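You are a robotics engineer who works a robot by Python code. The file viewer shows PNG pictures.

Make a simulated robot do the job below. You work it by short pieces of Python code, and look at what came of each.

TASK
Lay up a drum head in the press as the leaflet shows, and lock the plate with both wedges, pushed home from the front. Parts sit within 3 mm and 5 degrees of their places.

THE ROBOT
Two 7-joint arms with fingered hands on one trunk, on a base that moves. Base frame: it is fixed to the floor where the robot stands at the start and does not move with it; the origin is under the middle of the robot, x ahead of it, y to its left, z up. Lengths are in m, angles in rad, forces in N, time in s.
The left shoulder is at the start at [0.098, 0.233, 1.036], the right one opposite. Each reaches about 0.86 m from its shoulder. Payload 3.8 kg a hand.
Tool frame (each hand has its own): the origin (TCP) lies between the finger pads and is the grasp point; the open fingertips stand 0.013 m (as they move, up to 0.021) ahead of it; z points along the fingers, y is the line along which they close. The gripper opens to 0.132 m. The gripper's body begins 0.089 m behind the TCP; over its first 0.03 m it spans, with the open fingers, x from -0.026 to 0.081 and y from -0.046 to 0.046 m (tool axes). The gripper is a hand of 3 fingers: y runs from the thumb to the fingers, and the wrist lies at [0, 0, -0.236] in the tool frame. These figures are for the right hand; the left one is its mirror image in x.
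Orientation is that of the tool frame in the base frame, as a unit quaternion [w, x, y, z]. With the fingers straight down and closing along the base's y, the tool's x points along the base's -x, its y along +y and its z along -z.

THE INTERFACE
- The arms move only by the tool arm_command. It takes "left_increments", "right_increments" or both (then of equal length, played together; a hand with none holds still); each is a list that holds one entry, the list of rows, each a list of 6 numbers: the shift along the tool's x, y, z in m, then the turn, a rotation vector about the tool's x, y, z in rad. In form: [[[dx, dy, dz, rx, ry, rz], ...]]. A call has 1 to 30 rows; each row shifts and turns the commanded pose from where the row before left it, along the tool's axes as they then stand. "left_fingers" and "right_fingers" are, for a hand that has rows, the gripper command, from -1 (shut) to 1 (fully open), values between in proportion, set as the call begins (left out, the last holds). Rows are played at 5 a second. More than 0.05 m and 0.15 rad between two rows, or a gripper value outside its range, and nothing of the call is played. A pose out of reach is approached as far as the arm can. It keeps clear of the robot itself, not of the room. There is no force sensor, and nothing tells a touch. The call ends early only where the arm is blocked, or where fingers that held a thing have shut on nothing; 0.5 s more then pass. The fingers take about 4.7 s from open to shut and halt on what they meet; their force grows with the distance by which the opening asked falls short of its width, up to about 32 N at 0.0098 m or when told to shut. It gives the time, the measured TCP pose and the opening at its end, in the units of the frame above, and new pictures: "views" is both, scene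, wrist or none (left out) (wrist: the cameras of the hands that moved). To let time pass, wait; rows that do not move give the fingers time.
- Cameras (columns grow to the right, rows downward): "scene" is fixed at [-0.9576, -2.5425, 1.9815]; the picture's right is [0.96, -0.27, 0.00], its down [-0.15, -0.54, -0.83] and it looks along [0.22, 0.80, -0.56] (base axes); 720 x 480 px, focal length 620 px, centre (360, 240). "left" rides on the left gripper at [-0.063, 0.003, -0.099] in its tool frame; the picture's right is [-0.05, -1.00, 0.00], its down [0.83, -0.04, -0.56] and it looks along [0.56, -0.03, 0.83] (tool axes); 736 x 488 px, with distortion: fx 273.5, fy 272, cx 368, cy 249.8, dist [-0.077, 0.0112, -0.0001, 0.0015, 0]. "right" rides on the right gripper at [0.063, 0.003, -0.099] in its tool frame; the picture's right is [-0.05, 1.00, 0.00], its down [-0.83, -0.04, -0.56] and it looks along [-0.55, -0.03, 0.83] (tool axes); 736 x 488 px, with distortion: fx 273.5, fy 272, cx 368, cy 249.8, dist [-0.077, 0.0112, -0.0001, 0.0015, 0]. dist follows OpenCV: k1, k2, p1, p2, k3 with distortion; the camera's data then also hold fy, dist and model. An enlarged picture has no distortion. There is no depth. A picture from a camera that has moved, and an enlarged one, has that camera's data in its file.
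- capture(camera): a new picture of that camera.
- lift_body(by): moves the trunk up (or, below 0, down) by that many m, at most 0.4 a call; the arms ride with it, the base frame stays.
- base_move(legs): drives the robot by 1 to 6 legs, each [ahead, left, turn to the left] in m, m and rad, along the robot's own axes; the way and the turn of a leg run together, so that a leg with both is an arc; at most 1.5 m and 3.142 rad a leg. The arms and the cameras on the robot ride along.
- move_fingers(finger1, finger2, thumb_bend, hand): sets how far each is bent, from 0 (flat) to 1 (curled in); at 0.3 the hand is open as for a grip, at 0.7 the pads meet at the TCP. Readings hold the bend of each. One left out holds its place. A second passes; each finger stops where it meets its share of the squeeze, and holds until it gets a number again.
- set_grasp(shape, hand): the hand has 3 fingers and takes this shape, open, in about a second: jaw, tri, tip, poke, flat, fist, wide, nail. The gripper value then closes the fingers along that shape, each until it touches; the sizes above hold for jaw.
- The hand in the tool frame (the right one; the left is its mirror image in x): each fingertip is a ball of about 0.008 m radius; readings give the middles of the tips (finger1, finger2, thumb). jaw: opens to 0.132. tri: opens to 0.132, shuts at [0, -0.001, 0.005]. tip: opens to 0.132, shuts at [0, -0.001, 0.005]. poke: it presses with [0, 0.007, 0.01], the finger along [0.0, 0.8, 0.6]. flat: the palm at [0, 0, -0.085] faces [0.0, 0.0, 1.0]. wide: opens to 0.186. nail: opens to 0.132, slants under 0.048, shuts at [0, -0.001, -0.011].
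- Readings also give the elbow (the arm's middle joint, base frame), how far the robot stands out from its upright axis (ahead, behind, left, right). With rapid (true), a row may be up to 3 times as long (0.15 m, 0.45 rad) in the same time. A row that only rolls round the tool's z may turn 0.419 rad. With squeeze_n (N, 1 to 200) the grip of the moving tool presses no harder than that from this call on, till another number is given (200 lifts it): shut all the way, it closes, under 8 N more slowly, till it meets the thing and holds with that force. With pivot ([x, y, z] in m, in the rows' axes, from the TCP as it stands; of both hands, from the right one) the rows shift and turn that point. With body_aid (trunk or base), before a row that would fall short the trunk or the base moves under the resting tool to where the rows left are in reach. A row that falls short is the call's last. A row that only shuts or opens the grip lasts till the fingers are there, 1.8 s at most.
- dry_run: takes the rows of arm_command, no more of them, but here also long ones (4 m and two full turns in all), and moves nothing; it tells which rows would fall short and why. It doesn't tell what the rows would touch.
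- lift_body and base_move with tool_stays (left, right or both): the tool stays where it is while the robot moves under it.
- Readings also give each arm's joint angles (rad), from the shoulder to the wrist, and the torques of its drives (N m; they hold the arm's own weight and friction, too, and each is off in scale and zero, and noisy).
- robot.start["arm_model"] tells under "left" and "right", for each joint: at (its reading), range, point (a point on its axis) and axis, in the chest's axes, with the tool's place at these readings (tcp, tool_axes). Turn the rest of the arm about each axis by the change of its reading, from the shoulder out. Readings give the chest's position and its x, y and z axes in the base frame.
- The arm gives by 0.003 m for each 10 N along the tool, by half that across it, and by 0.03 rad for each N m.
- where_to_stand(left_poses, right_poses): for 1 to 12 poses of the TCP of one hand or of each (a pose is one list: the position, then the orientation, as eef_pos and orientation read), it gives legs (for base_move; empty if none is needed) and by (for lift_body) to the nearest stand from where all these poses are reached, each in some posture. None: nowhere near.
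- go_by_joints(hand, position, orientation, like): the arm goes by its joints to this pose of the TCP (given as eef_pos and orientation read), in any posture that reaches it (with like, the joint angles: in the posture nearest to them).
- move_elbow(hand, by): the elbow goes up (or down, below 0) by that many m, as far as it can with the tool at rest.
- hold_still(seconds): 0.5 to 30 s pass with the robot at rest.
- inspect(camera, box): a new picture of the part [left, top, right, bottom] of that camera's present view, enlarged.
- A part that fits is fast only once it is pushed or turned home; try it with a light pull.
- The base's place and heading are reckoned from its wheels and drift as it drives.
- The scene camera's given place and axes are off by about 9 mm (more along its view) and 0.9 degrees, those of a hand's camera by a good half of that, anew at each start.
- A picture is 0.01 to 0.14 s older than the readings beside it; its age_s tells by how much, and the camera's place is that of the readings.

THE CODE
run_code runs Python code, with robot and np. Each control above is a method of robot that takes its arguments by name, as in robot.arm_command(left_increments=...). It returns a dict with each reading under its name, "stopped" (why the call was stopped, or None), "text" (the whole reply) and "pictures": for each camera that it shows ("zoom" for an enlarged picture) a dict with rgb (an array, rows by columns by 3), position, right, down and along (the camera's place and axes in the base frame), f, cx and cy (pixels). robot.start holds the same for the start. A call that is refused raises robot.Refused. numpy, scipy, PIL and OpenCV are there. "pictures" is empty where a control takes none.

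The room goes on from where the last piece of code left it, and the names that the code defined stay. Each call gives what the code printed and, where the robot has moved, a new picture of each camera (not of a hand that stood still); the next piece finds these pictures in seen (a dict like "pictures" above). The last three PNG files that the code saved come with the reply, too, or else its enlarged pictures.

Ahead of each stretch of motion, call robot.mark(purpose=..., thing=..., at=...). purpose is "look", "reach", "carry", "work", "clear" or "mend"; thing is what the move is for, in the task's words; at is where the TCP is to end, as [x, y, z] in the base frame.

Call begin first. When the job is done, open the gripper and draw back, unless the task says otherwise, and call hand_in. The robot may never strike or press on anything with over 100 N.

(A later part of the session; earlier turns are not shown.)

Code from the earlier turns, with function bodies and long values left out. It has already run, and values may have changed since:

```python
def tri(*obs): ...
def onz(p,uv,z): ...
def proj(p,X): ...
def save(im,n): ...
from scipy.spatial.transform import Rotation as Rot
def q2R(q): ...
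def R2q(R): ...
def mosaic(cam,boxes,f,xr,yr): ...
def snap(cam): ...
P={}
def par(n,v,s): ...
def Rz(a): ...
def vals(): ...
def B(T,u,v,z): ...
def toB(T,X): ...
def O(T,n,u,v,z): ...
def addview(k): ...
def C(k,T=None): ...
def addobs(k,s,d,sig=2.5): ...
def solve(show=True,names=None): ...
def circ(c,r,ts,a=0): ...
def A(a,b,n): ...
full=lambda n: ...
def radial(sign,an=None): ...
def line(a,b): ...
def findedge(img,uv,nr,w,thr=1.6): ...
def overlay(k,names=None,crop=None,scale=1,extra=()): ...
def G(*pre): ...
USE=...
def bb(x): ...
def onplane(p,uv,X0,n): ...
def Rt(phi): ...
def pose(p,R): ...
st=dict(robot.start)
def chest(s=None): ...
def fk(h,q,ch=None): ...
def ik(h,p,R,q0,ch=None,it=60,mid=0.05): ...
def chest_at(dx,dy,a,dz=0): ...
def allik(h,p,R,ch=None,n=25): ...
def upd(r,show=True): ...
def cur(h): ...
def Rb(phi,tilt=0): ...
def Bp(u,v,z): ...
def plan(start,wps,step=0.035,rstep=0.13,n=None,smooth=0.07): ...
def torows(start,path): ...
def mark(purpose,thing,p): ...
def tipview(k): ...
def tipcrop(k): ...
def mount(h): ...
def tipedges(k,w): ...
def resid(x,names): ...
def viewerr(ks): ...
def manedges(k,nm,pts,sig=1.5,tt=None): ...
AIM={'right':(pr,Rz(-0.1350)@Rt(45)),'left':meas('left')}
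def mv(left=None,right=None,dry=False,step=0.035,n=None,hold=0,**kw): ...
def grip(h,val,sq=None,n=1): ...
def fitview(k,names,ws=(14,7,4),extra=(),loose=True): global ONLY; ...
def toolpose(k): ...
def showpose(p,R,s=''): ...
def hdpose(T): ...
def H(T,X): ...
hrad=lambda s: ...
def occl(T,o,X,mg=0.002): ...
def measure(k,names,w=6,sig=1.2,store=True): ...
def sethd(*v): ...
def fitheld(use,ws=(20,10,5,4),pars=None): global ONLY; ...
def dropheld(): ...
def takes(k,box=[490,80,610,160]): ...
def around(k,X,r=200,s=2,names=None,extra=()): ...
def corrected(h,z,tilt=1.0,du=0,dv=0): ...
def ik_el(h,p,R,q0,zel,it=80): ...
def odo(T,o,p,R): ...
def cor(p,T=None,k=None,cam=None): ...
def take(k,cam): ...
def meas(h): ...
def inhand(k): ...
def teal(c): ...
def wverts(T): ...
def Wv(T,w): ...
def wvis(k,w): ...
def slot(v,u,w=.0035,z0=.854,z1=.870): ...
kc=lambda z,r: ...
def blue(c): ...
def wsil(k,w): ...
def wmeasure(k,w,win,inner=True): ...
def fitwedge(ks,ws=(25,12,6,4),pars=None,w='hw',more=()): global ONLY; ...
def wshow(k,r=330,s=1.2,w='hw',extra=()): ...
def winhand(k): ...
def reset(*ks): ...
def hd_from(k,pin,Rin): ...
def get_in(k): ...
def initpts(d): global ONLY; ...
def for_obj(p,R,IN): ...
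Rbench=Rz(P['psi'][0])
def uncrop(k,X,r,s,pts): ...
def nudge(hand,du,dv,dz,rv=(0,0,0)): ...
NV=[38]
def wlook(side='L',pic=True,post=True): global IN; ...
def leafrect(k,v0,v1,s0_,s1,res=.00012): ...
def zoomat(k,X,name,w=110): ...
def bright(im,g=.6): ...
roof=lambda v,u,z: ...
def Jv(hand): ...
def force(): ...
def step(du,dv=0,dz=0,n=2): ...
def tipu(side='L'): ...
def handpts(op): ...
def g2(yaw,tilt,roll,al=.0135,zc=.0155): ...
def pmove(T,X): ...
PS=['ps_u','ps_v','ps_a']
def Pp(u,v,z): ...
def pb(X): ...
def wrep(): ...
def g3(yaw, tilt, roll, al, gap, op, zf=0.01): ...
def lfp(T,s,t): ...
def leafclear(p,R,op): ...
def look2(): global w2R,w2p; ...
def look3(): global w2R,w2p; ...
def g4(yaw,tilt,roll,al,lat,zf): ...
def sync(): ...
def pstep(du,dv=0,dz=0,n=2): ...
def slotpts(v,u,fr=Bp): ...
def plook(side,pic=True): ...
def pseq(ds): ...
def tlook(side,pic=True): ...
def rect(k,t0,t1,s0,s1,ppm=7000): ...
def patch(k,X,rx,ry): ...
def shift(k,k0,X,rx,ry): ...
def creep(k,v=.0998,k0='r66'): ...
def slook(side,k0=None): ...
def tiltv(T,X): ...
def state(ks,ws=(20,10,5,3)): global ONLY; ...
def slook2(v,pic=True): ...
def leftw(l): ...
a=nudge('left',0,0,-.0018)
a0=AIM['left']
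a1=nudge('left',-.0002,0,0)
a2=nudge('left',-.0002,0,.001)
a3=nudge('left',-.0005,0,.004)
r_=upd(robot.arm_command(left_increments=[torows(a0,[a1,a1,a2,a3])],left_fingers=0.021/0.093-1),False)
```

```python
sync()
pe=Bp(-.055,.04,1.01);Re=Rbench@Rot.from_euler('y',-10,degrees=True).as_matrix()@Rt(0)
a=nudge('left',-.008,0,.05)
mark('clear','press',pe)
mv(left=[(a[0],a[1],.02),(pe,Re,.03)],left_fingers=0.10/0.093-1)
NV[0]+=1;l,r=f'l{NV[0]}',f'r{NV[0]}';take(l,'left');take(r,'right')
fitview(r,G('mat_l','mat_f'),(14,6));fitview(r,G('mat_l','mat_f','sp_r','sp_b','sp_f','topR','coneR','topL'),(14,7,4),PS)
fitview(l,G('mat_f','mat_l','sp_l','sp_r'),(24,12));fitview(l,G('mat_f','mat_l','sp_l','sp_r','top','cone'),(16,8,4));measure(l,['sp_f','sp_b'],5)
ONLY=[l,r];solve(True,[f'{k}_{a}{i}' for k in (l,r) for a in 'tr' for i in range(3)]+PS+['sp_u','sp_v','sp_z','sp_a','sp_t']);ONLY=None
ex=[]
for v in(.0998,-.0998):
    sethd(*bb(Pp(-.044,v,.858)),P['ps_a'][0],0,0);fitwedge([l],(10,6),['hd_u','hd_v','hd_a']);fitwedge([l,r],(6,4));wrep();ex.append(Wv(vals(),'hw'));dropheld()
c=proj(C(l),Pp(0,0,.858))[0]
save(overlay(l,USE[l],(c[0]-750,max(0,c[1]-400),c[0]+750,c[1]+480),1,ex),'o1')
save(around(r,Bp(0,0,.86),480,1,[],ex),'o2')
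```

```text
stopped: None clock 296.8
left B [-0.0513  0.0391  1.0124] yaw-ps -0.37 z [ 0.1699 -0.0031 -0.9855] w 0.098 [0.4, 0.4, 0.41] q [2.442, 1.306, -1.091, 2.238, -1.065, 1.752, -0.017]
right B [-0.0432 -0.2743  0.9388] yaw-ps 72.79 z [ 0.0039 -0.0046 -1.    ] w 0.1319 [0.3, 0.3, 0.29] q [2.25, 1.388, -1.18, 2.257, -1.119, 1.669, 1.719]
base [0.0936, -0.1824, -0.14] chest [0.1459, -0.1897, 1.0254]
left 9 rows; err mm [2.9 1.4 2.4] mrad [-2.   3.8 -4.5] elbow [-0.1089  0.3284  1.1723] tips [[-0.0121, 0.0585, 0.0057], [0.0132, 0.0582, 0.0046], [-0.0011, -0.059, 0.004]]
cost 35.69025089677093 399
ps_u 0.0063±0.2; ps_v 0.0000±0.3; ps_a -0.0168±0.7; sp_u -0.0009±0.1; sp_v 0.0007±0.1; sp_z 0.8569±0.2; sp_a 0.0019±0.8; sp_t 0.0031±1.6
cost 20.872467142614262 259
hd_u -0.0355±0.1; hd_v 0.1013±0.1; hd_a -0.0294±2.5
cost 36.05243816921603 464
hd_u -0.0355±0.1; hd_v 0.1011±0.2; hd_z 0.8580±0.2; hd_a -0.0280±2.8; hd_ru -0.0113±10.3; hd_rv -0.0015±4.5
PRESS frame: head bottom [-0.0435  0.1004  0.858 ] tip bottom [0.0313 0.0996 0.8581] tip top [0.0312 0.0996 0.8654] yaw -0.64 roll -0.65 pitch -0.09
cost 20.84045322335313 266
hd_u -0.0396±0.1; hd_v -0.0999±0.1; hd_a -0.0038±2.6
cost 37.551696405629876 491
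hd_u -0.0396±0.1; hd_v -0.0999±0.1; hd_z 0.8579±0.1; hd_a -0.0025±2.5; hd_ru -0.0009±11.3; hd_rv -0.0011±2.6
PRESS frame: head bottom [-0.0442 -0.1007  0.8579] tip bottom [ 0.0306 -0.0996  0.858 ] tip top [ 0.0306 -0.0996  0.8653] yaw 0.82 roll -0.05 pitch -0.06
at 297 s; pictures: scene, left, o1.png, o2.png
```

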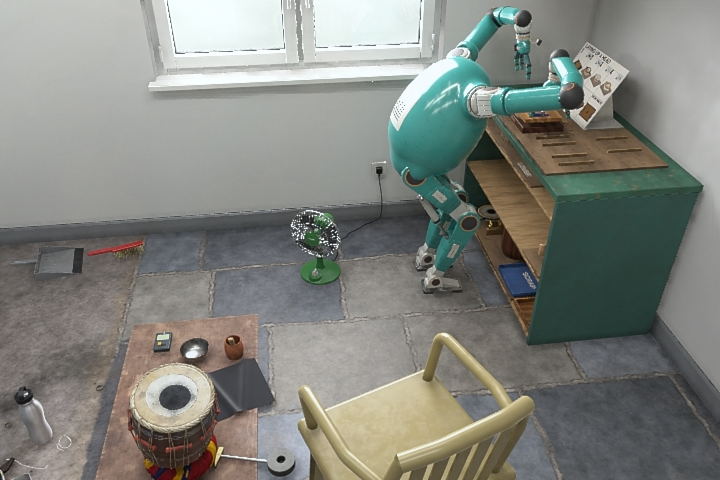

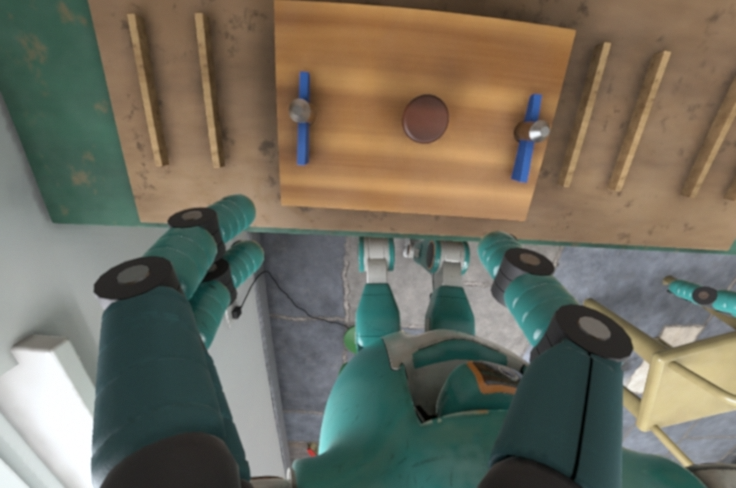

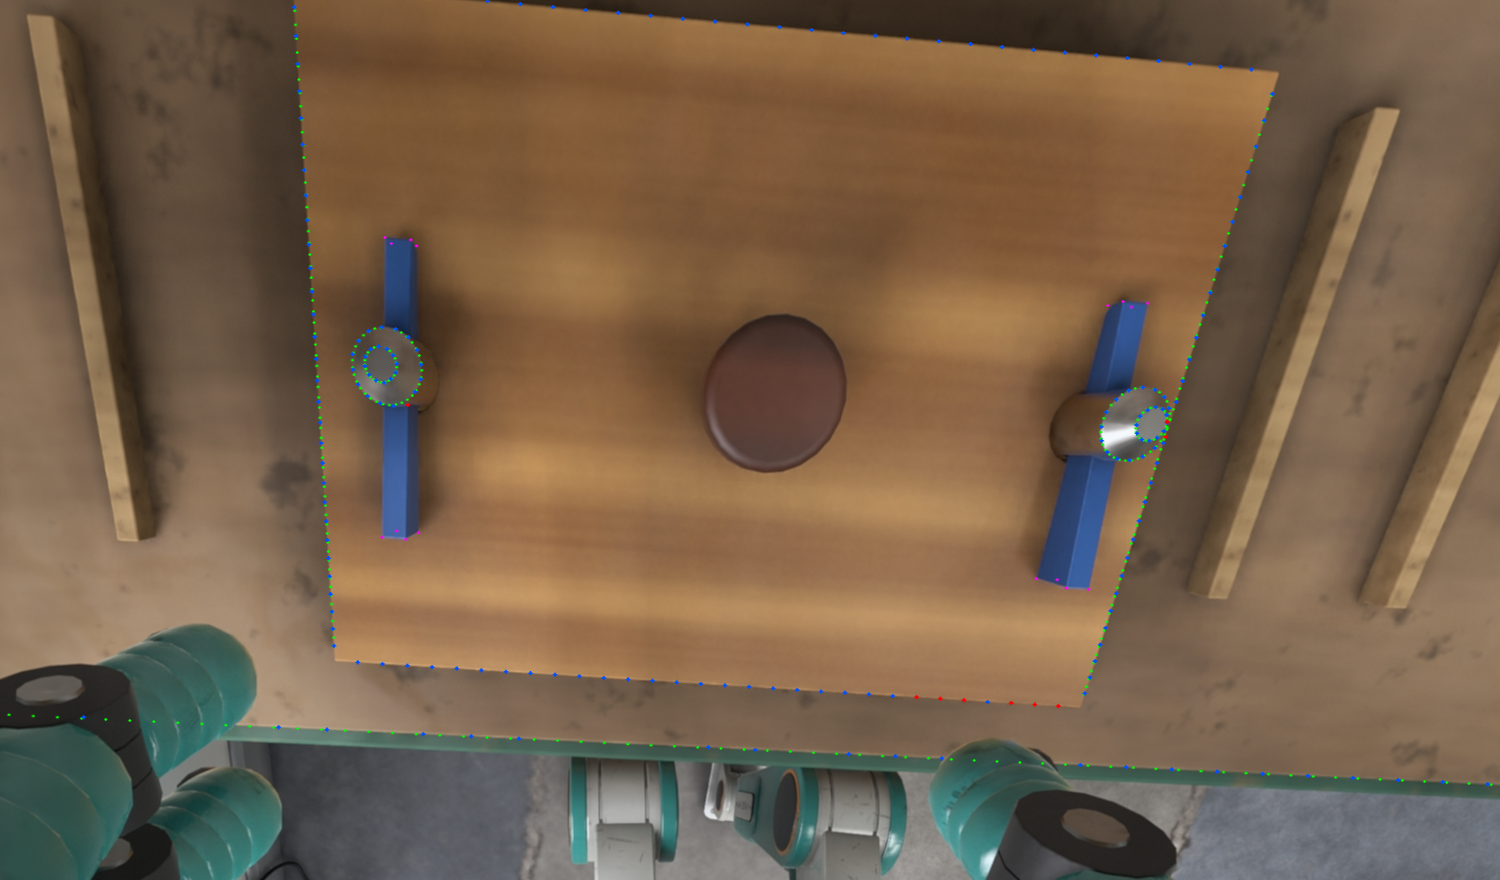

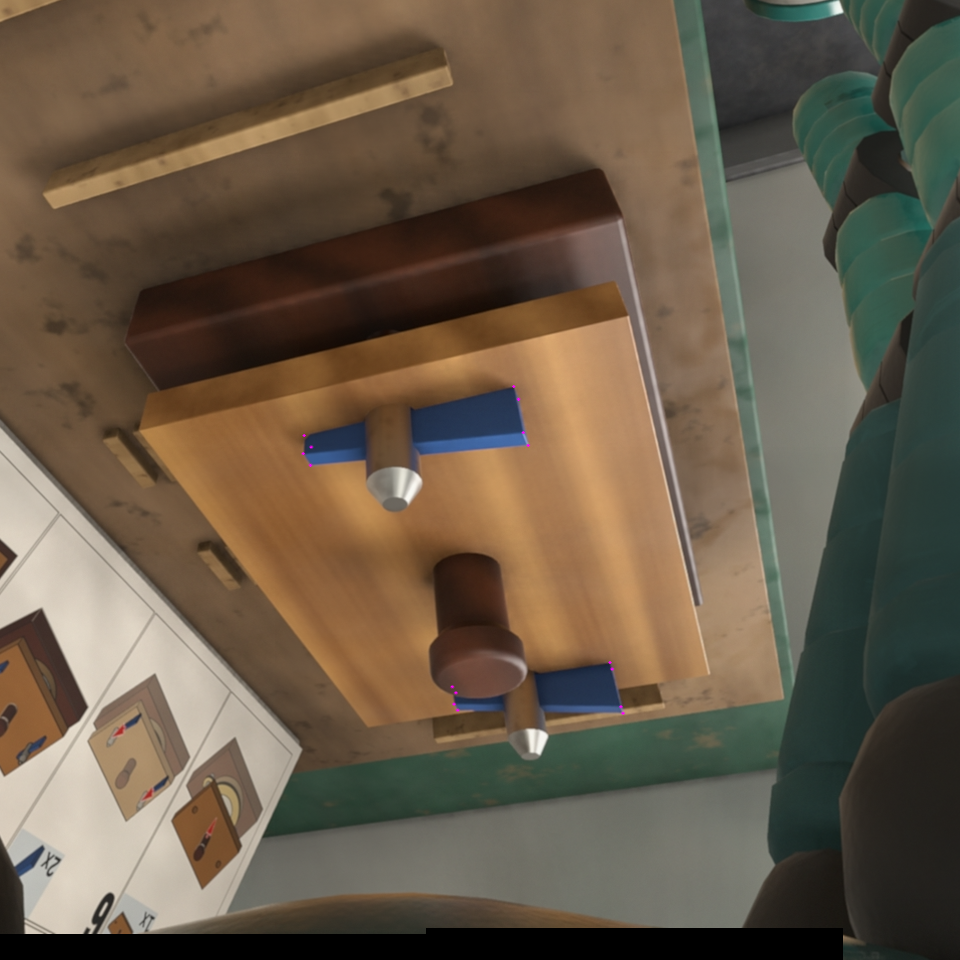

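Request:
hand_in()

```text
Handed in.
```

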